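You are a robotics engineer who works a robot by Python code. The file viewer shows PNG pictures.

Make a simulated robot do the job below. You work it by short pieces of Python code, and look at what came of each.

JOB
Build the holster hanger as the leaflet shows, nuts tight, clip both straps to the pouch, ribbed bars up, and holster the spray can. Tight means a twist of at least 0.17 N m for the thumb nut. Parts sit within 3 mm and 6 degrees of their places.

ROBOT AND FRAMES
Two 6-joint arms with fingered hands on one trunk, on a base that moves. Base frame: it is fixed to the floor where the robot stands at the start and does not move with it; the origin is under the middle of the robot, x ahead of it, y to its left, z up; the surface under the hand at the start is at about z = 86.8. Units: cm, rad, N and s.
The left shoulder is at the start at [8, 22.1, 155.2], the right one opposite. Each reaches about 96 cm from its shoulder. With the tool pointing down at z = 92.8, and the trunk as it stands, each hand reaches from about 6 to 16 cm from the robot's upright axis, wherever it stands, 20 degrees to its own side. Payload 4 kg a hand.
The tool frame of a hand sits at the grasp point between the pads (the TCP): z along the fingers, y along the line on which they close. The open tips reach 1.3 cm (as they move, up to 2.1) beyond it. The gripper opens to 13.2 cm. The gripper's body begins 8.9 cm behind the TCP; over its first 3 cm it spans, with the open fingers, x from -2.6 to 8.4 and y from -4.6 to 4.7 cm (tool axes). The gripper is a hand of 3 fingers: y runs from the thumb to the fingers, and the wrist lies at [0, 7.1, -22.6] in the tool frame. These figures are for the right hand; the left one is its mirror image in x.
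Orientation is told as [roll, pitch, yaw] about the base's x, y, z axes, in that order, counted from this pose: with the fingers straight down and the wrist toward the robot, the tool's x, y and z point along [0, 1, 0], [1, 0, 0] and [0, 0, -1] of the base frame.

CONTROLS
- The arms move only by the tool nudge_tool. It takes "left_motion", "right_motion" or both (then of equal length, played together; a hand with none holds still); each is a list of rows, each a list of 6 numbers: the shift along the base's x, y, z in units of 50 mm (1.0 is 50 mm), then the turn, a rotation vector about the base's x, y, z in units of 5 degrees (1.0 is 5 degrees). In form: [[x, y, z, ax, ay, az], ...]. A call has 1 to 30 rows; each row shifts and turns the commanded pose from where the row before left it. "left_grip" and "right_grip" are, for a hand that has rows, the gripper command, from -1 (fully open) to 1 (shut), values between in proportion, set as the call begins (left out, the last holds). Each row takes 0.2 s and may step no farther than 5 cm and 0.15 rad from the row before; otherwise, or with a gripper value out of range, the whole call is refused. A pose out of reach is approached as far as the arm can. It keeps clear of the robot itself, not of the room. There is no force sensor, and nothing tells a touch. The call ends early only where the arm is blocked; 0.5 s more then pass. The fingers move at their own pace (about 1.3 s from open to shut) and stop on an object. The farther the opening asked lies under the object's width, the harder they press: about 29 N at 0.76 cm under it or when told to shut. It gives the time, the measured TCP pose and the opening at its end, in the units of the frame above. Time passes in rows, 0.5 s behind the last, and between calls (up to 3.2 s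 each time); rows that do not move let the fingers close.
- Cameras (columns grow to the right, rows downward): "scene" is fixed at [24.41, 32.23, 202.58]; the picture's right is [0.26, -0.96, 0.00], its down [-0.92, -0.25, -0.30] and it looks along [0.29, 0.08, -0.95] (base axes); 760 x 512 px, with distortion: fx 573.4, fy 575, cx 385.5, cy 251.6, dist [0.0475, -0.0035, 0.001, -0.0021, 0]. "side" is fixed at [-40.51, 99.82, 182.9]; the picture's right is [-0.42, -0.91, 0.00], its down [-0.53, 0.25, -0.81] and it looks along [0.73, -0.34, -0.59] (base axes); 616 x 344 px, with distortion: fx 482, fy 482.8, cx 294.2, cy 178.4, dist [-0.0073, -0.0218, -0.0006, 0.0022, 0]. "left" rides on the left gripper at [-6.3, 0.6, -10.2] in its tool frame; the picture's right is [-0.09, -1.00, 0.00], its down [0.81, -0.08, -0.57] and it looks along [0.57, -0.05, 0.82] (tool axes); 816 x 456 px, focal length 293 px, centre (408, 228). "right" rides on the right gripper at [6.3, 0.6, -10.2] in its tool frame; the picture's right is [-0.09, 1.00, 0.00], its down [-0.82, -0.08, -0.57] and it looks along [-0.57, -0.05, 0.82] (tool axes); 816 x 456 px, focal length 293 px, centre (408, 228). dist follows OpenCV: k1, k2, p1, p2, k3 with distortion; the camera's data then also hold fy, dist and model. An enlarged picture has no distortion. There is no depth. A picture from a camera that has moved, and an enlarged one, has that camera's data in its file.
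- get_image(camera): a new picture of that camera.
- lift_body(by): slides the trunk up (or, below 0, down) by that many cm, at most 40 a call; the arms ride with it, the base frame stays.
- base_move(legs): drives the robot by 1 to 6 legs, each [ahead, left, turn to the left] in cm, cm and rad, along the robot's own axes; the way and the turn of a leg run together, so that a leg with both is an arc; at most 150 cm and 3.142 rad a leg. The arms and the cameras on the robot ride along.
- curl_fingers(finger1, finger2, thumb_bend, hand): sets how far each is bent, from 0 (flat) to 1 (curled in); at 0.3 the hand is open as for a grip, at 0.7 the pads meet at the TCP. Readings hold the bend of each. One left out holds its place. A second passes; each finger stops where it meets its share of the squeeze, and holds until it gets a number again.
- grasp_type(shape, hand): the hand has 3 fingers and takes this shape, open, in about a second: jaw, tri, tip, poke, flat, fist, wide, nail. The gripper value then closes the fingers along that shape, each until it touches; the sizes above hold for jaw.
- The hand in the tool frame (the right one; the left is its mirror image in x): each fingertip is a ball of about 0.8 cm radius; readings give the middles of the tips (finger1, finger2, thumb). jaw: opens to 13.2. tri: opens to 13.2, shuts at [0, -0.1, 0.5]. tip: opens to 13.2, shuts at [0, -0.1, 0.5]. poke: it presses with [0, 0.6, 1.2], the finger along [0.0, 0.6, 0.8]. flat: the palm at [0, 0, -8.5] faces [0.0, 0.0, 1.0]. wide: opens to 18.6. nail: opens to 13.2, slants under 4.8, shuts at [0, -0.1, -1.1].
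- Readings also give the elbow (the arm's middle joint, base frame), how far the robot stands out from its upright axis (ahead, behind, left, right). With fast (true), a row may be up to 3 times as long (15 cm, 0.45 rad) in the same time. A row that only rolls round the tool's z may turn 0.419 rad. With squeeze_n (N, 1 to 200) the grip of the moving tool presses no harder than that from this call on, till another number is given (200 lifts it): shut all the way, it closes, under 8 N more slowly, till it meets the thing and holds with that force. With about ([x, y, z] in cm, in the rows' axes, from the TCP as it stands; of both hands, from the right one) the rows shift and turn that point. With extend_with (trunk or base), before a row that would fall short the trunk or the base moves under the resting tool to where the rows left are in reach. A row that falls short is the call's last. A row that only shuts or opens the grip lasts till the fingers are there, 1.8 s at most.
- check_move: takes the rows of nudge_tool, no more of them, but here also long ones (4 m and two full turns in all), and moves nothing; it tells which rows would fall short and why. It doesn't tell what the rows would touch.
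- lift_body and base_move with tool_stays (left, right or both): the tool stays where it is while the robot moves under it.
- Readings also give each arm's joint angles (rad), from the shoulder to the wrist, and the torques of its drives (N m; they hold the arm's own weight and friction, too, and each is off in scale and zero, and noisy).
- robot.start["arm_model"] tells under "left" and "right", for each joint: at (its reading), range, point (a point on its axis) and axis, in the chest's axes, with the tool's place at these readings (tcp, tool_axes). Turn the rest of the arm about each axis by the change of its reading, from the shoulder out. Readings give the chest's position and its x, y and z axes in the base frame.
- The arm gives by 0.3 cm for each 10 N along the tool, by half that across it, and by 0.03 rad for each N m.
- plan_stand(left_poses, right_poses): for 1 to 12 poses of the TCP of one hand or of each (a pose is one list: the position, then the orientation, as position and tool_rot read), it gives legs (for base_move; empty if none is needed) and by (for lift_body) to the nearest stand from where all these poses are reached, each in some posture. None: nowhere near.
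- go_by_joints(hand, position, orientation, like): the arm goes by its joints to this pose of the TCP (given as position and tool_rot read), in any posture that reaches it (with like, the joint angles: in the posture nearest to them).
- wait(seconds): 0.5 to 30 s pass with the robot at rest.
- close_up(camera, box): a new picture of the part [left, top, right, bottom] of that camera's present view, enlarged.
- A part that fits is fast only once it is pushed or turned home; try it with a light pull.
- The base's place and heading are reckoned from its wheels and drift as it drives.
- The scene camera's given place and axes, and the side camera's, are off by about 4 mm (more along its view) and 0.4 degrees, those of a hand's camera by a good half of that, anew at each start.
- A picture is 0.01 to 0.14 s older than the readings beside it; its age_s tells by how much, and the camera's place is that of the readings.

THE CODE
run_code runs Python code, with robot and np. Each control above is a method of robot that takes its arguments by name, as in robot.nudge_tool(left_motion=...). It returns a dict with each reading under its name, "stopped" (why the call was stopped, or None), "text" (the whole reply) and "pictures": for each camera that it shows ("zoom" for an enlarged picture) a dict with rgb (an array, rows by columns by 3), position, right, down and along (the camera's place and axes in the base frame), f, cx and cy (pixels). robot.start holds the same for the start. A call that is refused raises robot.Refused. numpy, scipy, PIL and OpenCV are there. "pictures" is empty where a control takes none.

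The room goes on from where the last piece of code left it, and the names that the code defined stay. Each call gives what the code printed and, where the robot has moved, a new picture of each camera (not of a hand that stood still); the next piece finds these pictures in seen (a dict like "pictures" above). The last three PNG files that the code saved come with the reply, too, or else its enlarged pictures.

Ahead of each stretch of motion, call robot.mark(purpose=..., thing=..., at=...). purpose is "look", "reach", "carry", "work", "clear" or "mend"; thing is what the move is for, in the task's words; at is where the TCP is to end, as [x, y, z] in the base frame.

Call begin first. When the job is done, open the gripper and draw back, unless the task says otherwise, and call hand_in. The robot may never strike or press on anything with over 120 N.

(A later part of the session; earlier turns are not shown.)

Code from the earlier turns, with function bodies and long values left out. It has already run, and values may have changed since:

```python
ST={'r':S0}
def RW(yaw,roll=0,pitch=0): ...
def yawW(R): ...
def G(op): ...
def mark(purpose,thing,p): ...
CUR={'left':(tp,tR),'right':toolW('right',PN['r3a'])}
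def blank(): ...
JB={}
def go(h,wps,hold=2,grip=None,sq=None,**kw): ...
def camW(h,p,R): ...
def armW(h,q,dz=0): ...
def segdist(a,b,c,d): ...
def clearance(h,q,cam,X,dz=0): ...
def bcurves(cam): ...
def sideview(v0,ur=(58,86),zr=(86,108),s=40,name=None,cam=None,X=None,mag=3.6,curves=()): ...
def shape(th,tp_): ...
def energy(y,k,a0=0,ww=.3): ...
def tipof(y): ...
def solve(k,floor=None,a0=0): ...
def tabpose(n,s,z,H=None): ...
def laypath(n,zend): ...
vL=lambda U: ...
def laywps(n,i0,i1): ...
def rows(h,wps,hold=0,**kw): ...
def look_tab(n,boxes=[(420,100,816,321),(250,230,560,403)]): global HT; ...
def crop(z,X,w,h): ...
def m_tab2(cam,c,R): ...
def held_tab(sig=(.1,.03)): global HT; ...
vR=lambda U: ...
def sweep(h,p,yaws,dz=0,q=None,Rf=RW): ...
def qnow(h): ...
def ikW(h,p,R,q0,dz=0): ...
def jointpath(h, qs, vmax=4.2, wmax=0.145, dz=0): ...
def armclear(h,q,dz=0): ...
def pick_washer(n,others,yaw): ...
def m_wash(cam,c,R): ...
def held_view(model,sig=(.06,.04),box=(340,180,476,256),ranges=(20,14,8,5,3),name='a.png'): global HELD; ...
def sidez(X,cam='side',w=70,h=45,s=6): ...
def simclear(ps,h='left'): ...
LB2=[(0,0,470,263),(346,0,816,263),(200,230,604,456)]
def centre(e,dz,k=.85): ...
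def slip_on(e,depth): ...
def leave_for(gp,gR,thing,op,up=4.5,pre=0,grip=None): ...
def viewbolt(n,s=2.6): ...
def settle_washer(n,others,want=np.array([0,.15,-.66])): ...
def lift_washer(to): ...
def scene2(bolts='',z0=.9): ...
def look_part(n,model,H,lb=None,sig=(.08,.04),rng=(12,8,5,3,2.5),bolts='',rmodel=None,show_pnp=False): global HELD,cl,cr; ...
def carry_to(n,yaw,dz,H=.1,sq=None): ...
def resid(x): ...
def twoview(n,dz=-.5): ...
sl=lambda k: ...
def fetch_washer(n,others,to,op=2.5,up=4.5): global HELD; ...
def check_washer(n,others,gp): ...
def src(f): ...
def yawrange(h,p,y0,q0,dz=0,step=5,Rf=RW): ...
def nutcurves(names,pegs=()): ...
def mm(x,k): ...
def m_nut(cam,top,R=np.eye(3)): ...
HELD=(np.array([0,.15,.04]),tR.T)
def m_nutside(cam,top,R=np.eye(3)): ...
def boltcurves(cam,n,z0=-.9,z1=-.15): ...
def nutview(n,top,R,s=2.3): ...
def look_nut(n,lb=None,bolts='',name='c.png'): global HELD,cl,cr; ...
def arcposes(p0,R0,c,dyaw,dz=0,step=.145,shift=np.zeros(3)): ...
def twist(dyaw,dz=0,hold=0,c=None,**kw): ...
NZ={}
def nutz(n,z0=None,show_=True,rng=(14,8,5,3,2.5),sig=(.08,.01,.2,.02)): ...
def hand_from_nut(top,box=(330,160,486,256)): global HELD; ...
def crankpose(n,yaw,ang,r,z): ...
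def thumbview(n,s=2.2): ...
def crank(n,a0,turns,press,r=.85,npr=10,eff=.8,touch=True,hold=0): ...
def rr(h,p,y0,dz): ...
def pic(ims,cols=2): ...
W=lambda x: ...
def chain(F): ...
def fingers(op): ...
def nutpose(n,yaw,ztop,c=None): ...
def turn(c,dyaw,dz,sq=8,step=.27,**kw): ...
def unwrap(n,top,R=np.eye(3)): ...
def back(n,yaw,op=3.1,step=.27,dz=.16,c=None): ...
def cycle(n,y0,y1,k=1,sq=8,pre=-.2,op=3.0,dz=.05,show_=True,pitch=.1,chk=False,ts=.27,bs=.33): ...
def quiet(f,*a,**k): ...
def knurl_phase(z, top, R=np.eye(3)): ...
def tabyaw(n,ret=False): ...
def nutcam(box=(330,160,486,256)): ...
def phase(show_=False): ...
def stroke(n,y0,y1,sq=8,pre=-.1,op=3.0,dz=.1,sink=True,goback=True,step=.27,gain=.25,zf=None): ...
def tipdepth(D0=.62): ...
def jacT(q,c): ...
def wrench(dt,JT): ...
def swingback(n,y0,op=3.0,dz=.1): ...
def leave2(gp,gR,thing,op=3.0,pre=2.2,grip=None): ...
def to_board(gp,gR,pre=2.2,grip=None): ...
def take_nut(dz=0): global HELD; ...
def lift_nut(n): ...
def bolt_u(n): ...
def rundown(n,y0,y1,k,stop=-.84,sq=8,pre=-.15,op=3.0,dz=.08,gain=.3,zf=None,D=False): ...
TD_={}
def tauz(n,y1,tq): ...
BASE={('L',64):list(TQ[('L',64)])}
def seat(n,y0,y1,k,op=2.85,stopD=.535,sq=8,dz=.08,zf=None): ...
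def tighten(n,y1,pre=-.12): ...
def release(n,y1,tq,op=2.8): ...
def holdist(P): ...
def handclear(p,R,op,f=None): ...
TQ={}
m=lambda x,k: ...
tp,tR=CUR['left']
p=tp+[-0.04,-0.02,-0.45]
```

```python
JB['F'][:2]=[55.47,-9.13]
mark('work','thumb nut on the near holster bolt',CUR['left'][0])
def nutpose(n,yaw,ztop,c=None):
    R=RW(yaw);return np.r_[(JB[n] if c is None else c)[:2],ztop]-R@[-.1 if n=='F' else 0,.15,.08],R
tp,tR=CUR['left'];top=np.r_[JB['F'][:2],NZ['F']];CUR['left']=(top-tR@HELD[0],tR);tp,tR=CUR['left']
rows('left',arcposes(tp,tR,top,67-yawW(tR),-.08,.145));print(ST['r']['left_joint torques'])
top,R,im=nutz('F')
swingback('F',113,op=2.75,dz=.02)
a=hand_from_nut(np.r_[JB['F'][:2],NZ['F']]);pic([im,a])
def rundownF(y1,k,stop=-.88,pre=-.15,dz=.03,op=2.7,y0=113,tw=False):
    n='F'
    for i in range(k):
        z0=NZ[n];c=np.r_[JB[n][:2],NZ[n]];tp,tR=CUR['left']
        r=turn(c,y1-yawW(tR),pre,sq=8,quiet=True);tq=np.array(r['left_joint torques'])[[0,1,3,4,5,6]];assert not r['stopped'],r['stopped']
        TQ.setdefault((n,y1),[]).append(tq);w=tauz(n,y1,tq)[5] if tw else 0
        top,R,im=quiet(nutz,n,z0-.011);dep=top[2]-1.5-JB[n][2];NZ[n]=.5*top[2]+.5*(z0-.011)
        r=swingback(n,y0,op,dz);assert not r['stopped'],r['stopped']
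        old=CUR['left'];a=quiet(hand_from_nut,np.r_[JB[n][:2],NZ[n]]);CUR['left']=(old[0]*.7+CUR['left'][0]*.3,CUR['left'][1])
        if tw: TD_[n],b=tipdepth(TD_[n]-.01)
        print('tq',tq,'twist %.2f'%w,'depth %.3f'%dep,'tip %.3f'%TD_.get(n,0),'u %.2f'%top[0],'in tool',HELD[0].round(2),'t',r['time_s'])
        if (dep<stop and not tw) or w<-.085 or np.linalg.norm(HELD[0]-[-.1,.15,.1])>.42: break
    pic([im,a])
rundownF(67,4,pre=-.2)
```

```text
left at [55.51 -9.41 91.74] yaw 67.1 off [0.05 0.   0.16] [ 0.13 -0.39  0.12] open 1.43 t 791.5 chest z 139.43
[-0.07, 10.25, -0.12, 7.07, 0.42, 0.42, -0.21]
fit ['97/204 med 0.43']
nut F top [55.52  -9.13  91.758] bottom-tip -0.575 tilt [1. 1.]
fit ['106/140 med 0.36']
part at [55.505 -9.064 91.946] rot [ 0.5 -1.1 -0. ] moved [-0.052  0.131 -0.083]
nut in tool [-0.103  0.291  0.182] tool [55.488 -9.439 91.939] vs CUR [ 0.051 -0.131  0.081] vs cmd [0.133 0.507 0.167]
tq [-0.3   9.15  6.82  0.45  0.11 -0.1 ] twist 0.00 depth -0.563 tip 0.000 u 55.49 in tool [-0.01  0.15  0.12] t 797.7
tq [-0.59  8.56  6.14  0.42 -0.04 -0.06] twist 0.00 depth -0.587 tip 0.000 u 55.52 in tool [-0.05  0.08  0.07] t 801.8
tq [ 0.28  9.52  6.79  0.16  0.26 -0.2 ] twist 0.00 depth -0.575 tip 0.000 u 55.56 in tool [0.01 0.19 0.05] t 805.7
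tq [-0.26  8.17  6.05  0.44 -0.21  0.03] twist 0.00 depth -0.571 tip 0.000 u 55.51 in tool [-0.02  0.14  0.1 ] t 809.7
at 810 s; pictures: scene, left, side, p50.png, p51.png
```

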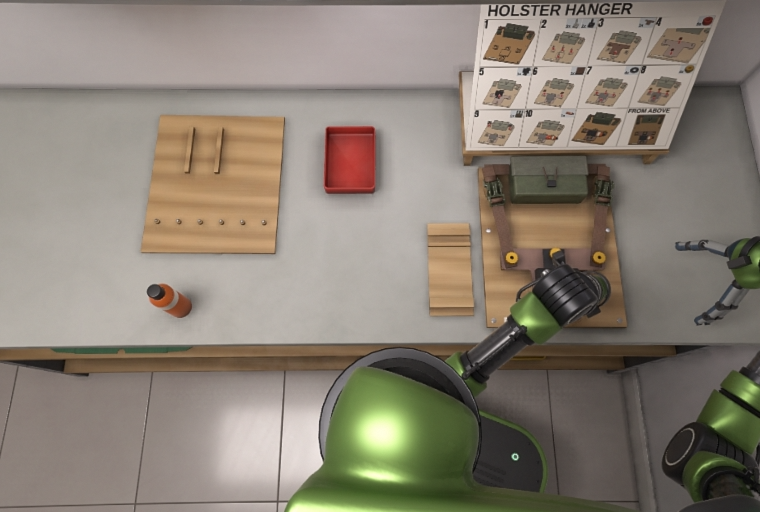

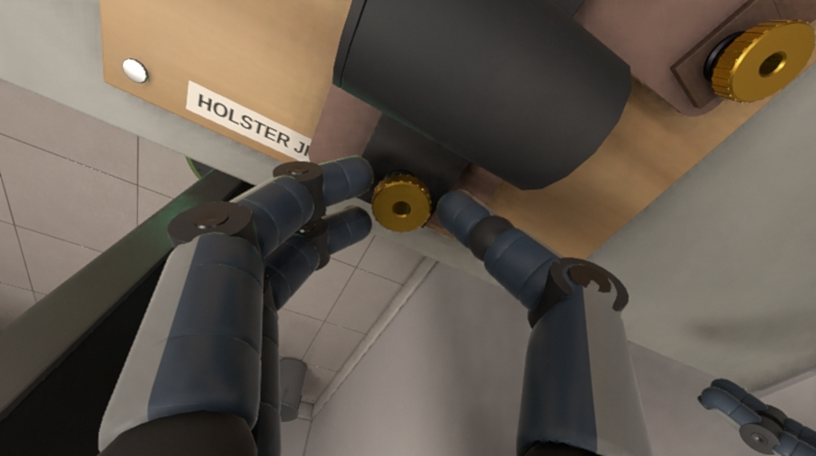

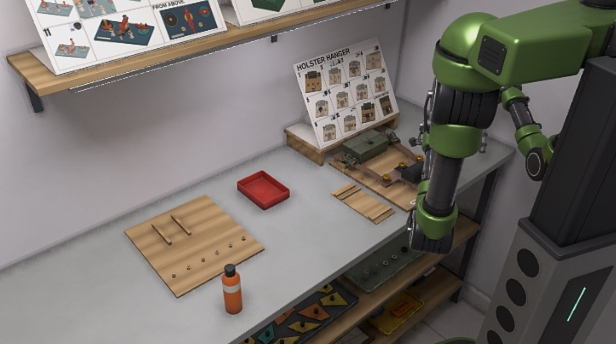

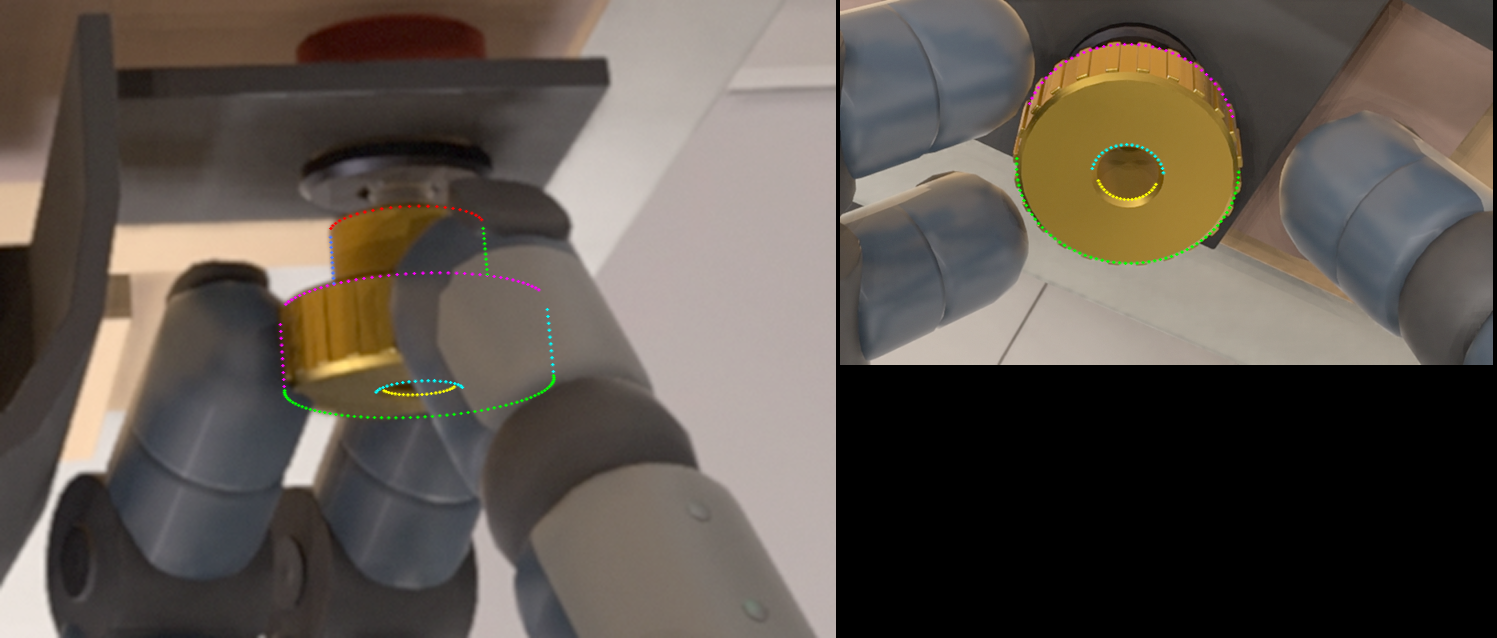

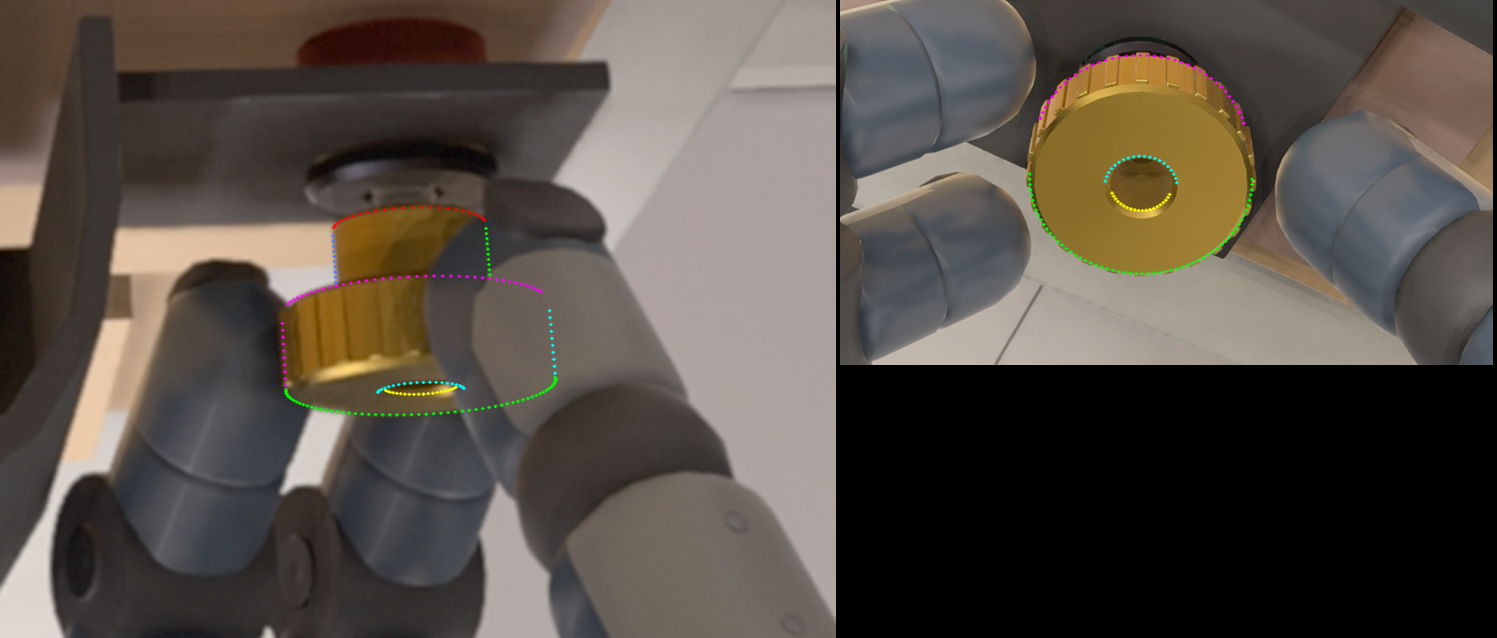

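```python
JB['F'][0]=55.50
rundownF(67,5,pre=-.2)
```

```text
tq [ 0.19  9.3   6.9   0.34  0.06 -0.09] twist 0.00 depth -0.595 tip 0.000 u 55.50 in tool [-0.05  0.19  0.08] t 813.8
tq [-0.77  9.22  6.84  0.33  0.09 -0.02] twist 0.00 depth -0.612 tip 0.000 u 55.56 in tool [-0.08  0.08  0.22] t 817.9
tq [ 0.01  8.91  6.79  0.3   0.05 -0.1 ] twist 0.00 depth -0.611 tip 0.000 u 55.54 in tool [-0.06  0.15  0.01] t 821.6
tq [ 0.14  9.65  6.84  0.28  0.2  -0.15] twist 0.00 depth -0.636 tip 0.000 u 55.56 in tool [-0.04  0.12  0.11] t 825.7
tq [-0.96  8.06  7.07  0.28  0.01 -0.04] twist 0.00 depth -0.621 tip 0.000 u 55.52 in tool [-0.09  0.2   0.02] t 829.9
at 830 s; pictures: scene, side, p52.png
```

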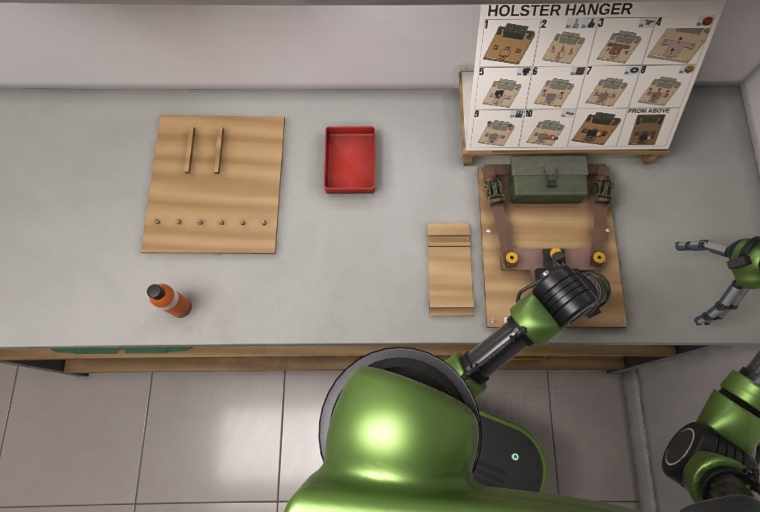

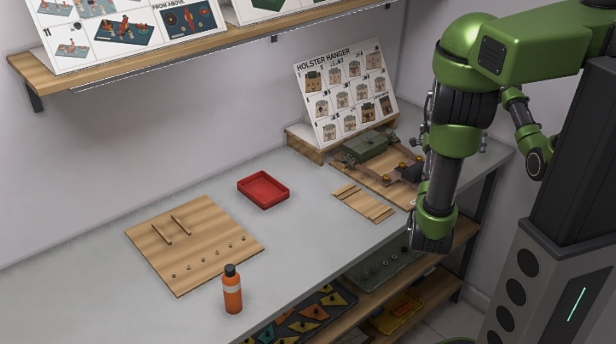

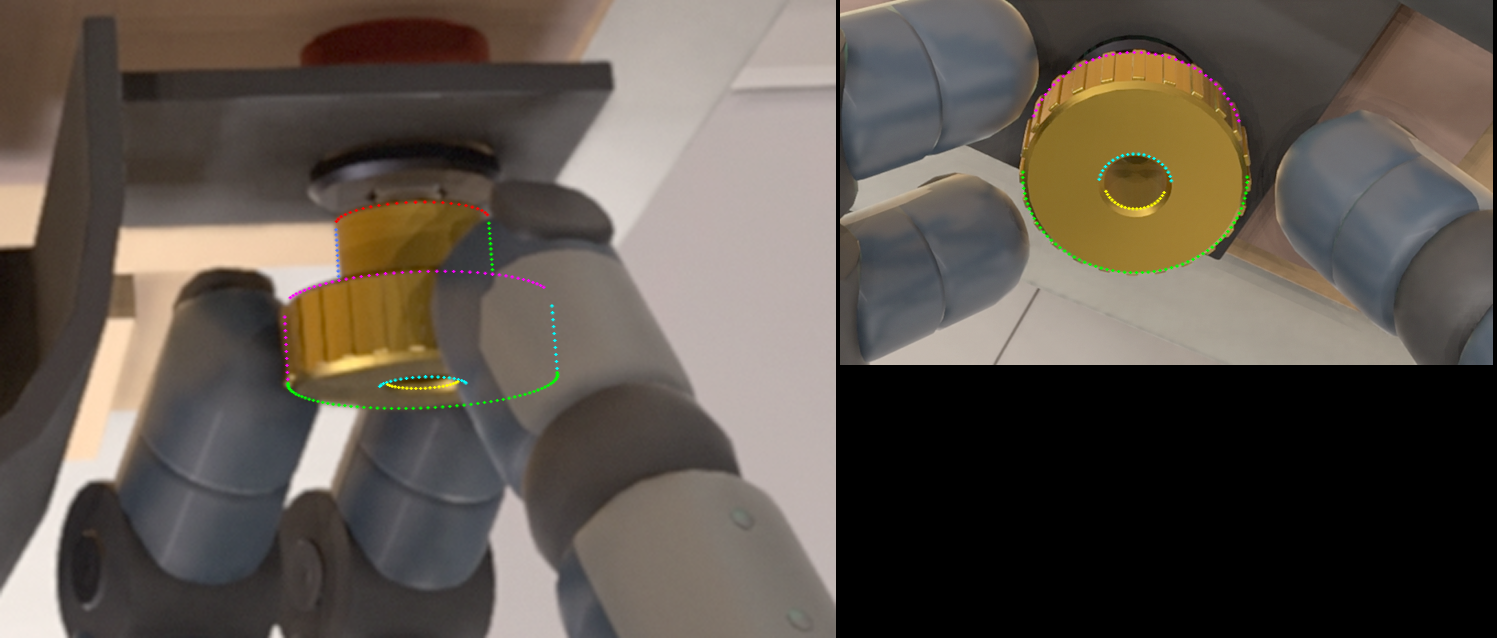

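```python
JB['F'][0]=55.52
rundownF(68,11,pre=-.15);rundownF(70,12,pre=-.13,stop=-.885)
D,b=tipdepth(.58);print('tip depth',D);pic([b])
```

```text
tq [ 0.18 10.22  7.69  0.43  0.17 -0.12] twist 0.00 depth -0.629 tip 0.000 u 55.57 in tool [-0.13  0.18  0.17] t 833.5
tq [ 0.33  9.47  6.9   0.26  0.09 -0.12] twist 0.00 depth -0.667 tip 0.000 u 55.52 in tool [-0.02  0.16  0.02] t 837.9
tq [-0.05  9.24  7.09  0.46  0.03 -0.04] twist 0.00 depth -0.632 tip 0.000 u 55.54 in tool [-0.17  0.02 -0.04] t 842.1
tq [-0.01  9.33  6.92  0.48  0.11 -0.09] twist 0.00 depth -0.676 tip 0.000 u 55.54 in tool [-0.11  0.15  0.19] t 845.6
tq [-0.2   8.69  6.62  0.47 -0.14  0.03] twist 0.00 depth -0.668 tip 0.000 u 55.50 in tool [-0.15  0.07  0.09] t 849.6
tq [-0.22  9.56  7.1   0.58  0.11 -0.05] twist 0.00 depth -0.712 tip 0.000 u 55.51 in tool [-0.17  0.21  0.04] t 853.2
tq [-0.88  9.02  7.68  0.21  0.23 -0.18] twist 0.00 depth -0.726 tip 0.000 u 55.61 in tool [-0.14  0.09  0.09] t 857.0
tq [-0.29  9.63  7.18  0.47  0.13 -0.08] twist 0.00 depth -0.719 tip 0.000 u 55.54 in tool [-0.04  0.09  0.17] t 860.6
tq [-0.27  9.39  7.03  0.58  0.09 -0.06] twist 0.00 depth -0.738 tip 0.000 u 55.52 in tool [-0.02  0.13  0.08] t 864.4
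tq [-0.29  8.99  6.84  0.42 -0.07 -0.04] twist 0.00 depth -0.733 tip 0.000 u 55.51 in tool [-0.11  0.17  0.02] t 868.3
tq [-1.04  8.48  6.82  0.33 -0.06 -0.02] twist 0.00 depth -0.724 tip 0.000 u 55.53 in tool [-0.1   0.17  0.04] t 872.1
tq [-0.1   9.13  7.26  0.43  0.04 -0.05] twist 0.00 depth -0.713 tip 0.000 u 55.55 in tool [-0.09  0.12  0.13] t 875.9
tq [-1.18  8.98  6.73  0.42  0.08 -0.05] twist 0.00 depth -0.783 tip 0.000 u 55.51 in tool [-0.14  0.24  0.08] t 880.3
tq [ 0.81  9.91  7.26  0.08  0.19 -0.21] twist 0.00 depth -0.764 tip 0.000 u 55.62 in tool [-0.04  0.14  0.2 ] t 884.0
tq [ 0.15  8.58  6.51  0.23  0.03 -0.11] twist 0.00 depth -0.789 tip 0.000 u 55.51 in tool [-0.02  0.25  0.1 ] t 887.7
tq [-0.27  8.49  6.91  0.5  -0.12  0.  ] twist 0.00 depth -0.765 tip 0.000 u 55.48 in tool [-0.08  0.04  0.17] t 891.6
tq [-0.23  9.93  7.69  0.63  0.21 -0.07] twist 0.00 depth -0.824 tip 0.000 u 55.48 in tool [-0.12  0.15  0.1 ] t 895.6
tq [ 0.15 10.14  7.67  0.43  0.26 -0.15] twist 0.00 depth -0.813 tip 0.000 u 55.56 in tool [-0.09  0.08  0.03] t 899.3
tq [-0.54  8.72  6.86  0.55 -0.09  0.01] twist 0.00 depth -0.810 tip 0.000 u 55.48 in tool [-0.16  0.24  0.16] t 903.2
tq [-0.93  8.96  6.95  0.56 -0.02  0.02] twist 0.00 depth -0.842 tip 0.000 u 55.51 in tool [-0.16  0.05  0.2 ] t 907.2
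tq [-0.01  9.33  6.93  0.46  0.21 -0.12] twist 0.00 depth -0.883 tip 0.000 u 55.51 in tool [-0.26  0.18  0.11] t 911.0
tq [-0.08 10.79  8.15  0.15  0.59 -0.17] twist 0.00 depth -0.878 tip 0.000 u 55.53 in tool [-0.03  0.26  0.24] t 915.6
tq [ 0.73  9.41  6.97  0.06  0.09 -0.23] twist 0.00 depth -0.889 tip 0.000 u 55.54 in tool [-0.09  0.12  0.06] t 919.7
tip depth 0.5648672073259344
at 920 s; pictures: scene, side, p53.png, p54.png, p55.png
```

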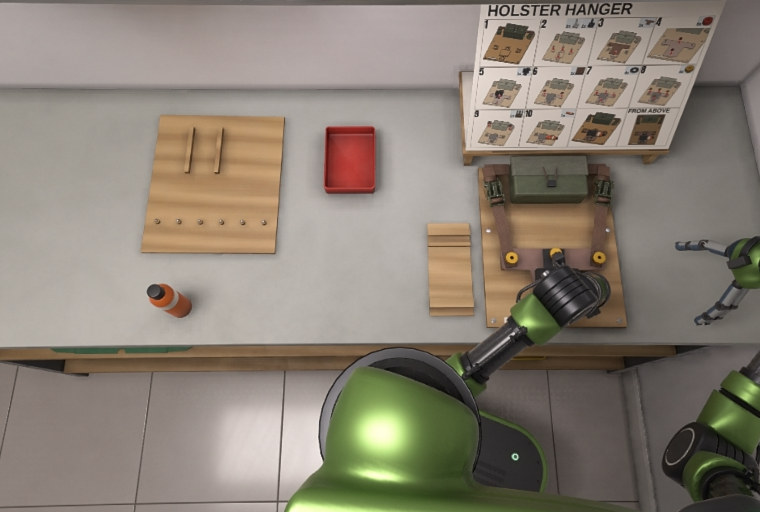

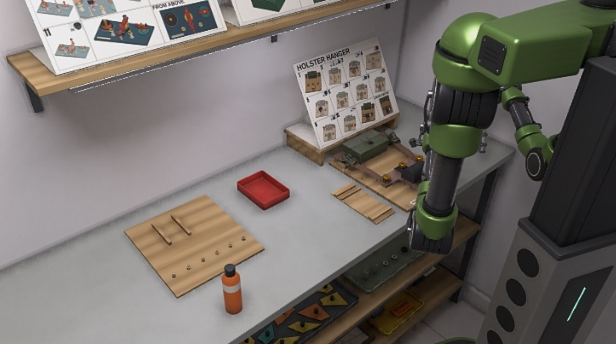

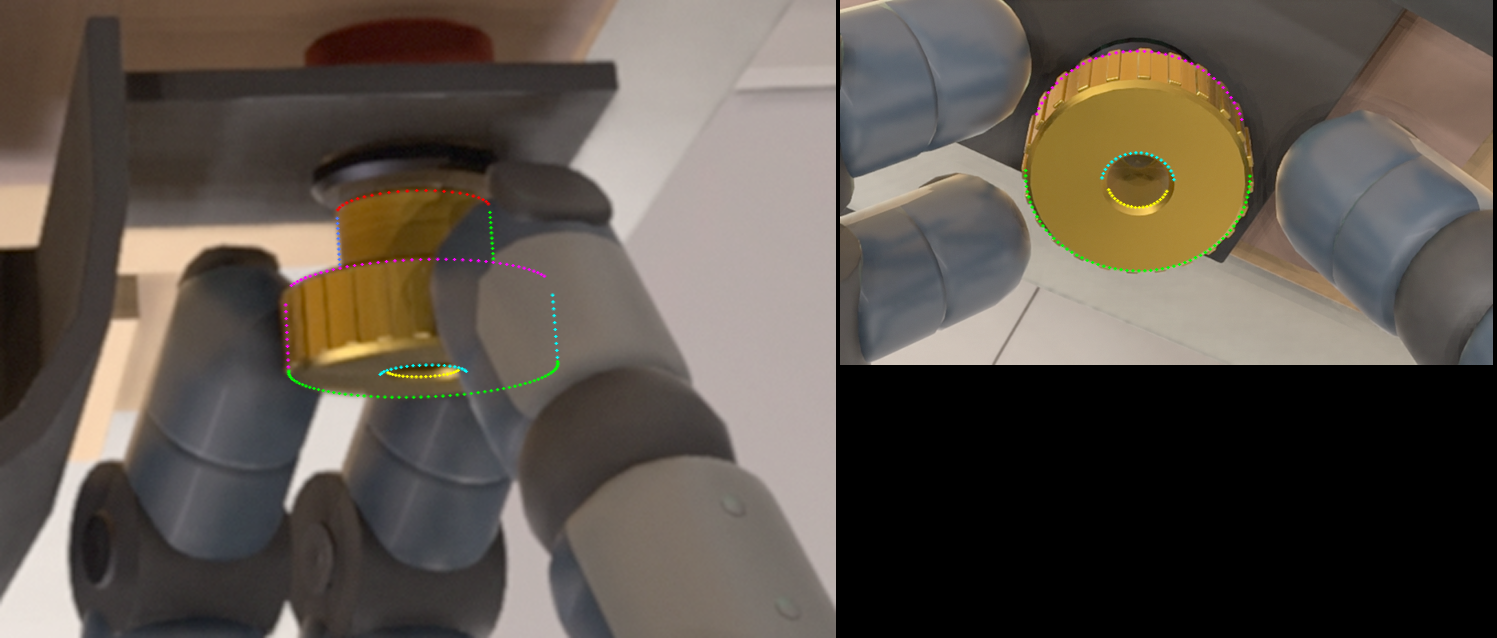

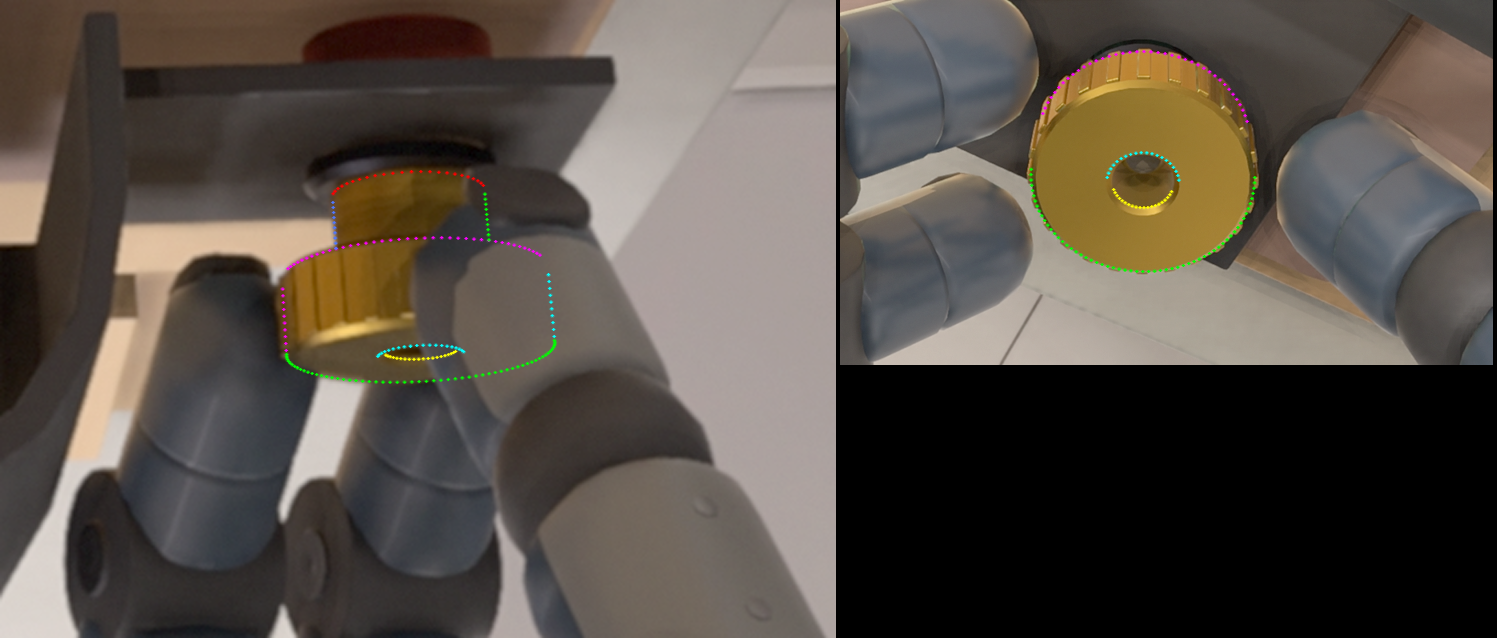

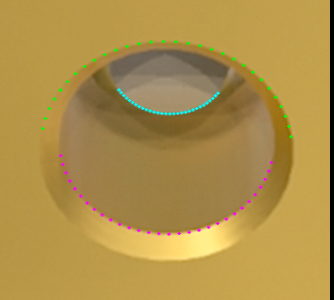

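```python
BASE[('F',70)]=list(TQ[('F',70)]);print([round(float(tauz('F',70,t)[5]),2) for t in TQ[('F',70)]])
TD_['F']=D
rundownF(70,5,pre=-.1,dz=-.06,tw=True)
```

```text
[0.0, -0.0, -0.0, -0.01, -0.02, -0.0, -0.01, -0.02, 0.0, -0.01, 0.12, -0.05]
tq [-0.28  9.89  8.    0.7   0.12 -0.03] twist -0.01 depth -0.897 tip 0.557 u 55.46 in tool [-0.03  0.17  0.05] t 923.8
tq [ 0.44 10.49  7.99  0.3   0.31 -0.21] twist -0.02 depth -0.907 tip 0.548 u 55.53 in tool [0.02 0.15 0.07] t 927.7
tq [ 0.03  8.76  6.8   0.36 -0.18 -0.05] twist -0.05 depth -0.911 tip 0.538 u 55.48 in tool [-0.07  0.19  0.11] t 931.9
tq [-0.3   9.16  6.98  0.39 -0.03 -0.14] twist -0.10 depth -0.913 tip 0.531 u 55.57 in tool [-0.07  0.17  0.01] t 935.9
at 936 s; pictures: scene, side, p56.png
```

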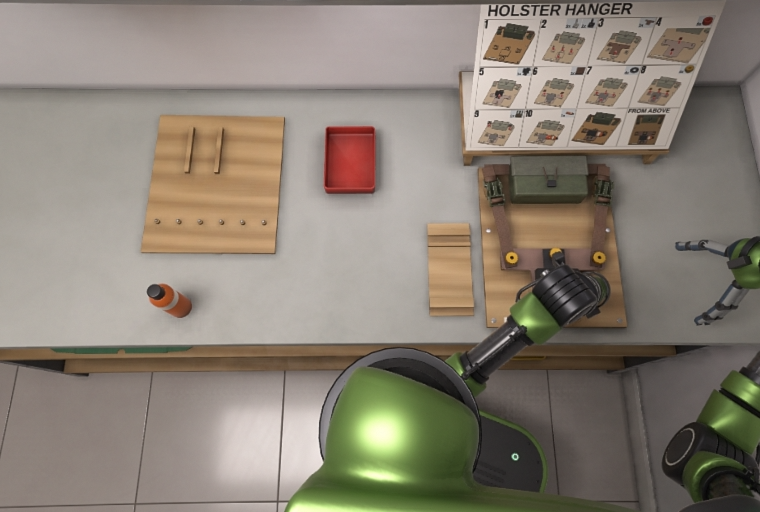

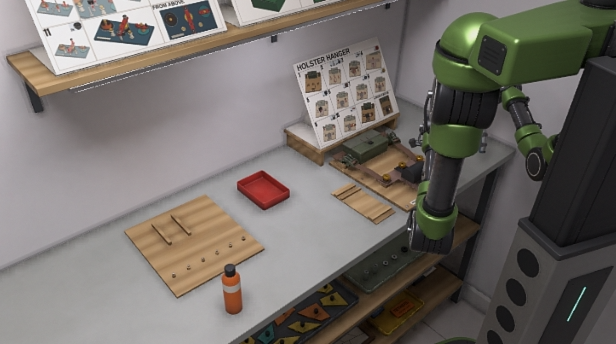

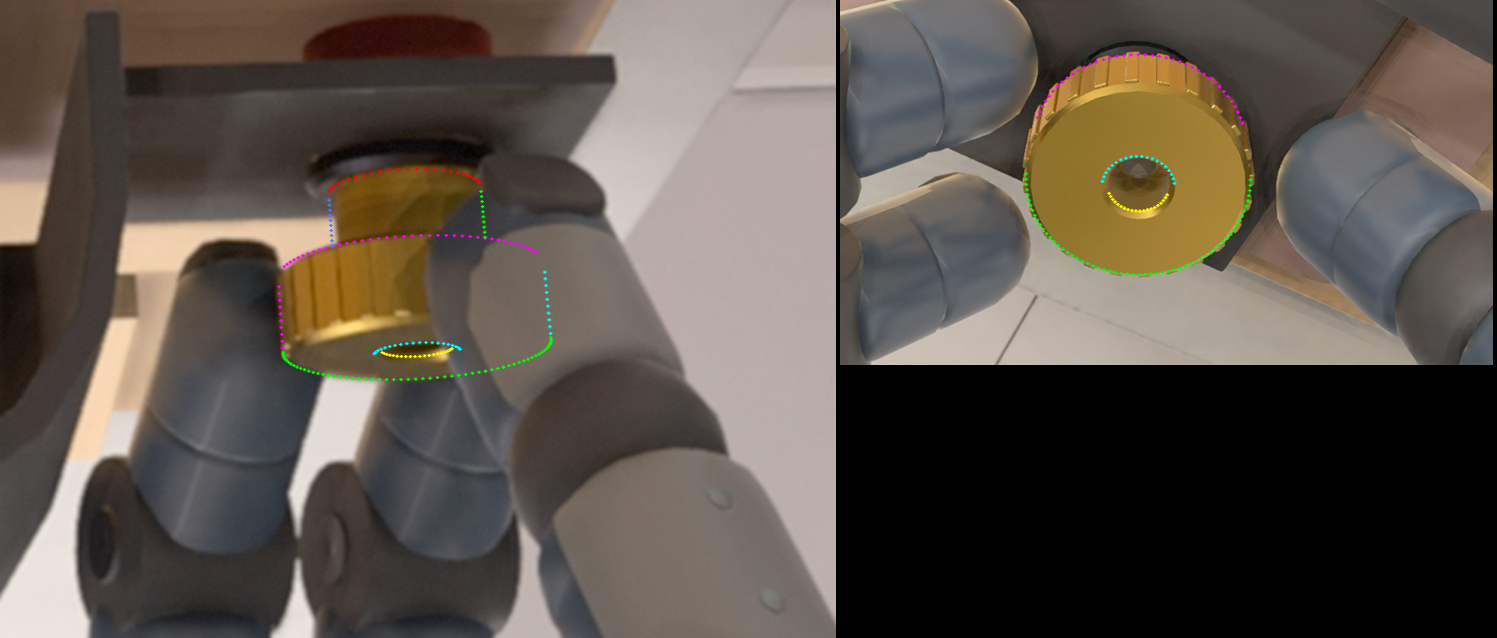

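```python
for i in range(4):
    tq=tighten('F',70,pre=-.1);w=tauz('F',70,tq);print(ST['r']['left_fingertips'])
    if w[5]<-.235 or np.linalg.norm(w[:3])>7 or i==3: break
    swingback('F',113,op=2.7,dz=-.1)
    old=CUR['left'];quiet(hand_from_nut,np.r_[JB['F'][:2],NZ['F']]);CUR['left']=(old[0]*.5+CUR['left'][0]*.5,CUR['left'][1]);print('in tool',HELD[0])
    if HELD[0][2]>.14: break
top,R,im=nutz('F');pic([im])
```

```text
tq [ 0.57  9.79  7.52  0.26  0.11 -0.3 ] F [1.2 0.6 0.9] twist -0.16 hand -42.5 phase 1.9 > 6.6 tip 0.529 open 1.72 None 938.4
[[-1.23, 1.42, 0.42], [1.14, 1.39, 0.38], [0.09, -1.66, 0.32]]
in tool [-0.042  0.125 -0.012]
tq [-0.05  8.9   7.03  0.48 -0.18 -0.15] F [-0.5  0.8  0. ] twist -0.17 hand -42.8 phase 10.2 > 3.1 tip 0.525 open 1.57 None 942.7
[[-1.21, 1.46, 0.54], [1.21, 1.51, 0.39], [-0.01, -1.51, 0.32]]
in tool [-0.193  0.124 -0.057]
tq [ 2.52 14.34  8.61 -0.9   1.82 -0.96] F [ 9.3 -2.4  1.8] twist 0.07 hand -43.0 phase 3.2 > 4.1 tip 0.522 open 1.75 None 947.2
[[-1.26, 1.81, 0.46], [1.23, 0.66, 0.18], [0.01, -1.48, 0.27]]
fit ['107/204 med 0.60']
nut F top [55.615 -9.131 91.434] bottom-tip -0.898 tilt [1.1 0.3]
at 947 s; pictures: scene, left, side, p58.png, p59.png, p60.png
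```

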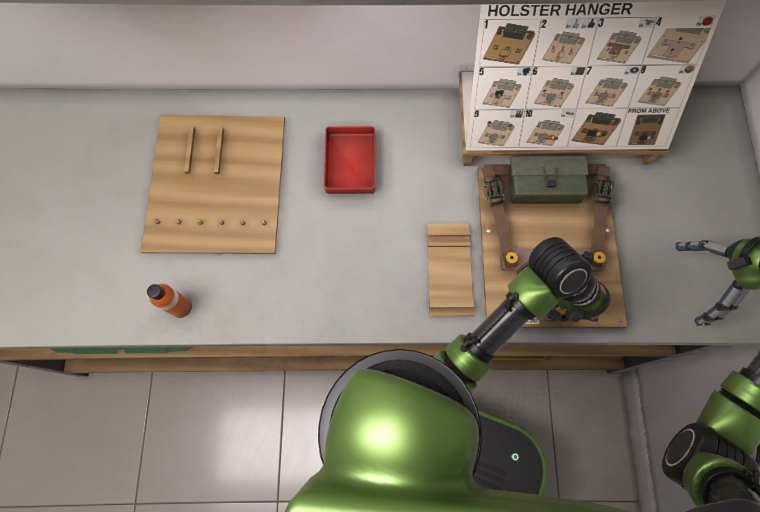

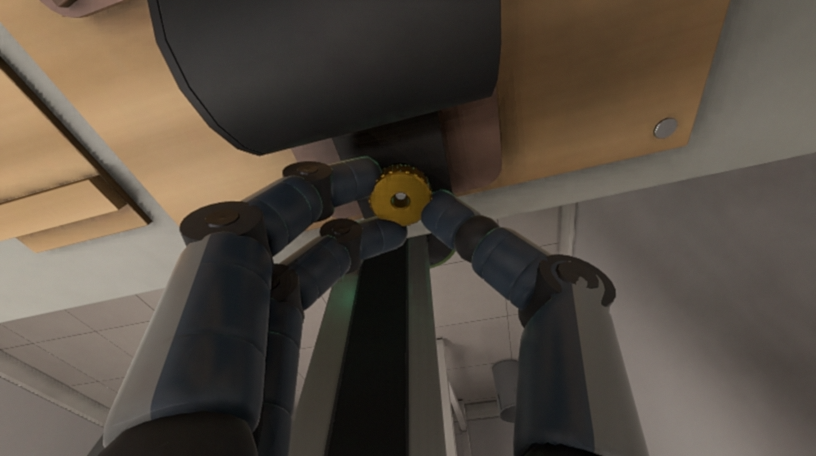

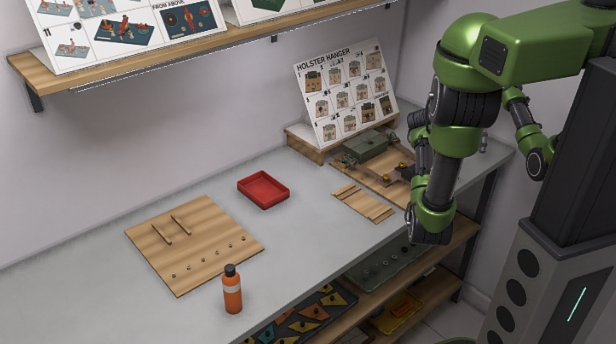

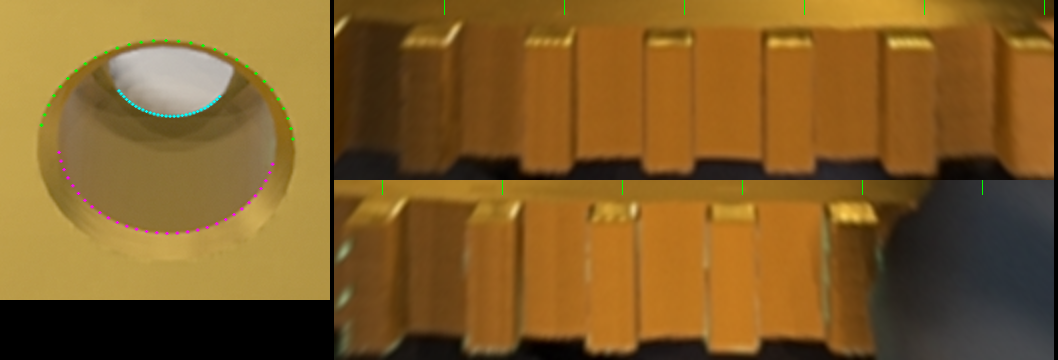

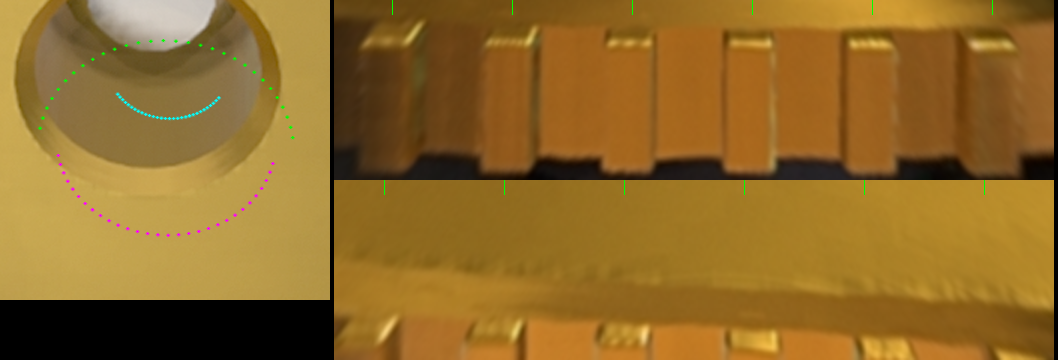

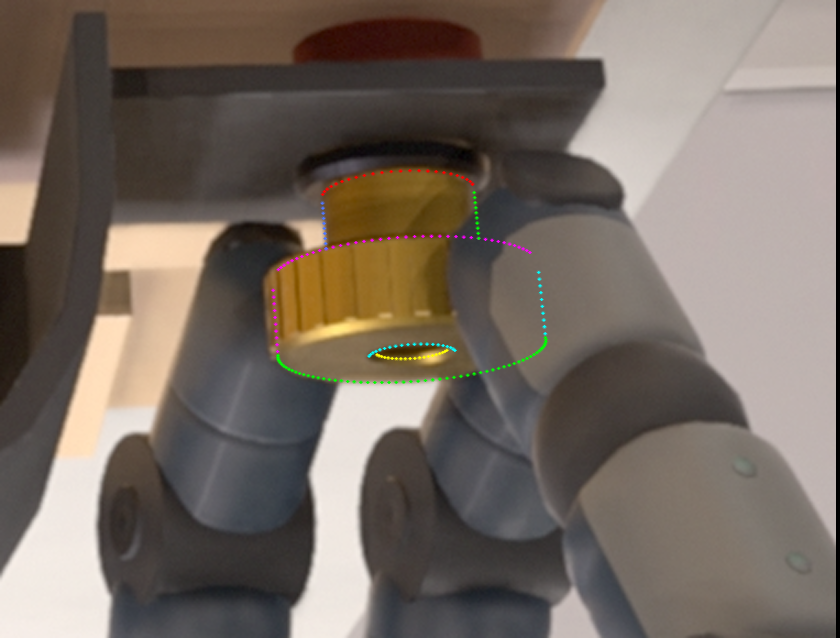

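```python
def nutpose(n,yaw,ztop,c=None):
    R=RW(yaw);return np.r_[(JB[n] if c is None else c)[:2],ztop]-R@[.03,.15,.08],R
NZ['F']=91.42
release('F',70,tq,op=2.7)
swingback('F',113,op=2.7,dz=-.1)
old=CUR['left'];a=hand_from_nut(np.r_[JB['F'][:2],NZ['F']]);print(phase()[:3],tipdepth(.52)[0]);pic([a])
```

```text
twist released [-0.12 -0.08  0.51  0.    0.01  0.03]
fit ['90/140 med 0.34']
part at [55.356 -9.1   91.64 ] rot [ 0.9 -1.1 -0. ] moved [ 0.075 -0.071 -0.011]
nut in tool [-0.011  0.055 -0.009] tool [55.532 -9.185 91.411] vs CUR [-0.074  0.071  0.011] vs cmd [0.195 0.697 0.139]
(np.float64(3.3238807703856277), np.float64(0.6379105181449571), np.float64(113.13218971282586)) 0.5263828545298805
at 950 s; pictures: scene, left, side, p61.png
```

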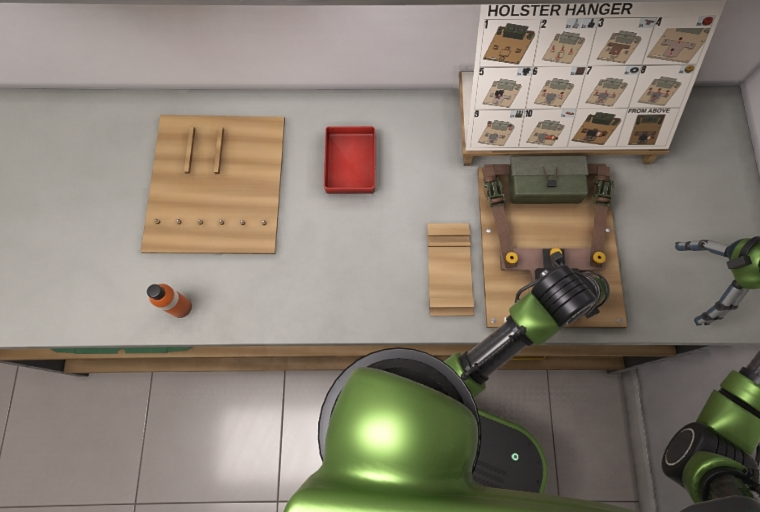

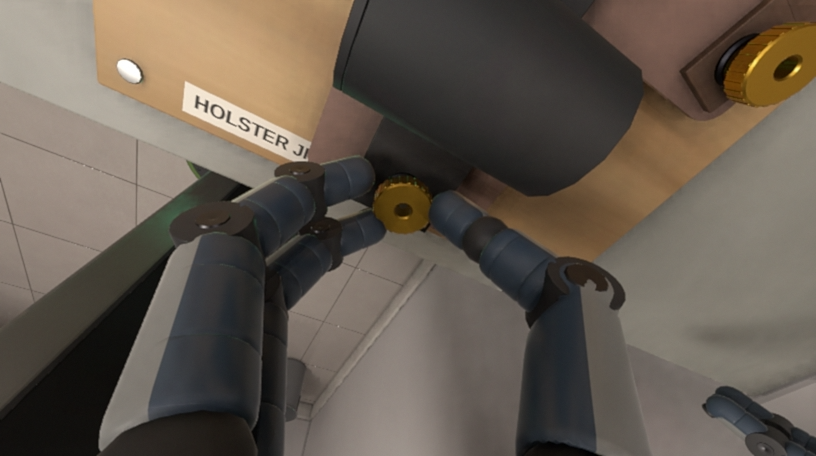

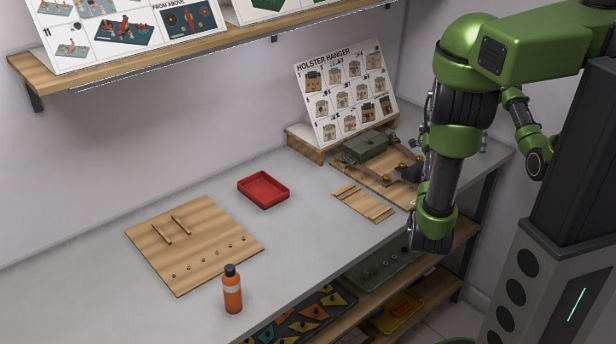

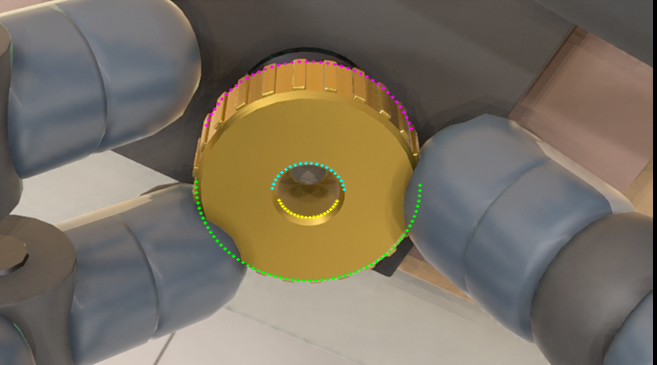

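```python
print(ST['r']['left_fingertips'],ST['r']['left_opening'],ST['r']['left_bend'],ST['r']['left_joint torques'])
mark('mend','thumb nut on the near holster bolt (grip slid)',CUR['left'][0])
tp,tR=CUR['left'];rows('left',[(tp,tR)],grip={'left':G(3.8)},sq=29)
print(ST['r']['left_fingertips'],ST['r']['left_opening'],ST['r']['left_bend'],ST['r']['left_joint torques'])
a=hand_from_nut(np.r_[JB['F'][:2],NZ['F']]);print(phase()[:3],tipdepth(.52)[0]);pic([a])
```

```text
[[-1.23, 2.06, 0.48], [1.18, 1.56, 0.45], [0.0, -2.0, 0.19]] 2.51 [0.62, 0.67, 0.62] [-0.13, 9.39, -0.17, 8.78, -0.38, 1.27, -0.24]
left at [55.56 -9.13 91.58] yaw 113.2 off [0.03 0.06 0.17] [-0.07 -0.18  0.06] open 3.79 t 950.9 chest z 139.45
[[-1.23, 2.72, 0.49], [1.21, 2.68, 0.52], [-0.04, -2.85, 0.37]] 3.79 [0.59, 0.59, 0.58] [-0.42, 7.89, -0.22, 8.16, 0.18, 0.5, -0.14]
fit ['108/140 med 0.33']
part at [55.4   -9.193 91.564] rot [ 0.8 -0.9 -0. ] moved [-0.085  0.005 -0.059]
nut in tool [0.065 0.093 0.05 ] tool [55.617 -9.19  91.47 ] vs CUR [ 0.085 -0.005  0.059] vs cmd [0.279 0.692 0.198]
(np.float64(2.773499194808618), np.float64(0.5991424872798246), np.float64(113.17926776582374)) 0.5150197423894257
at 951 s; pictures: scene, left, side, p62.png
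```

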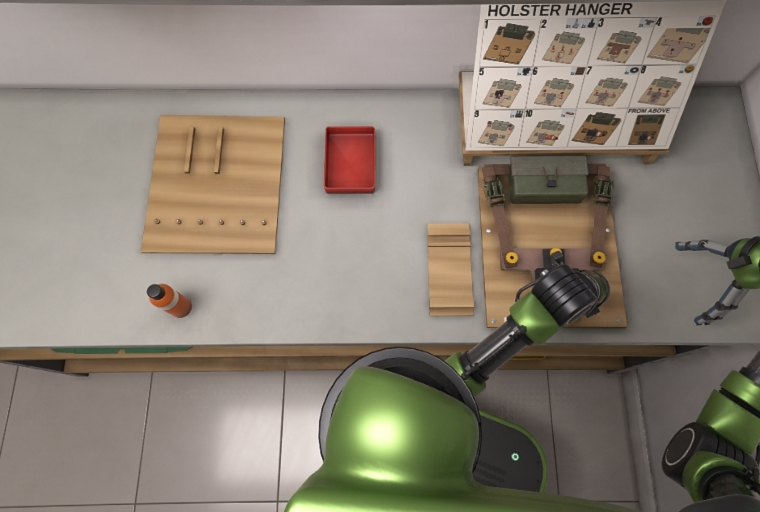

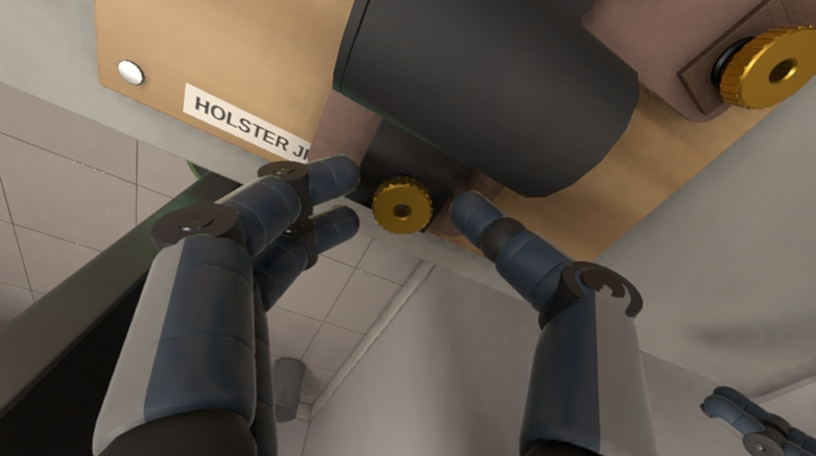

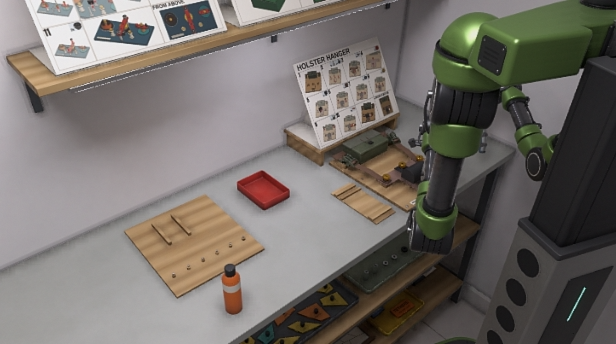

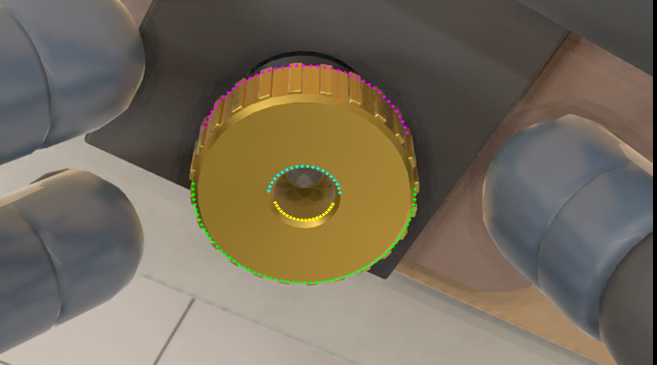

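```python
mark('work','thumb nut on the near holster bolt',CUR['left'][0])
BASE[('F',72)]=BASE[('F',70)]
tq=tighten('F',72,pre=-.12);print(ST['r']['left_fingertips']);top,R,im=nutz('F');pic([im])
```

```text
tq [-1.19  8.74  7.12  0.45 -0.12 -0.23] F [-0.6  0.1 -0.4] twist -0.25 hand -41.0 phase 2.8 > 3.8 tip 0.524 open 1.69 None 953.4
[[-1.24, 1.31, 0.56], [1.25, 1.37, 0.5], [0.01, -1.59, 0.3]]
fit ['93/204 med 0.68']
nut F top [55.499 -9.131 91.394] bottom-tip -0.938 tilt [1.9 0.4]
at 953 s; pictures: scene, left, side, p63.png, p64.png
```

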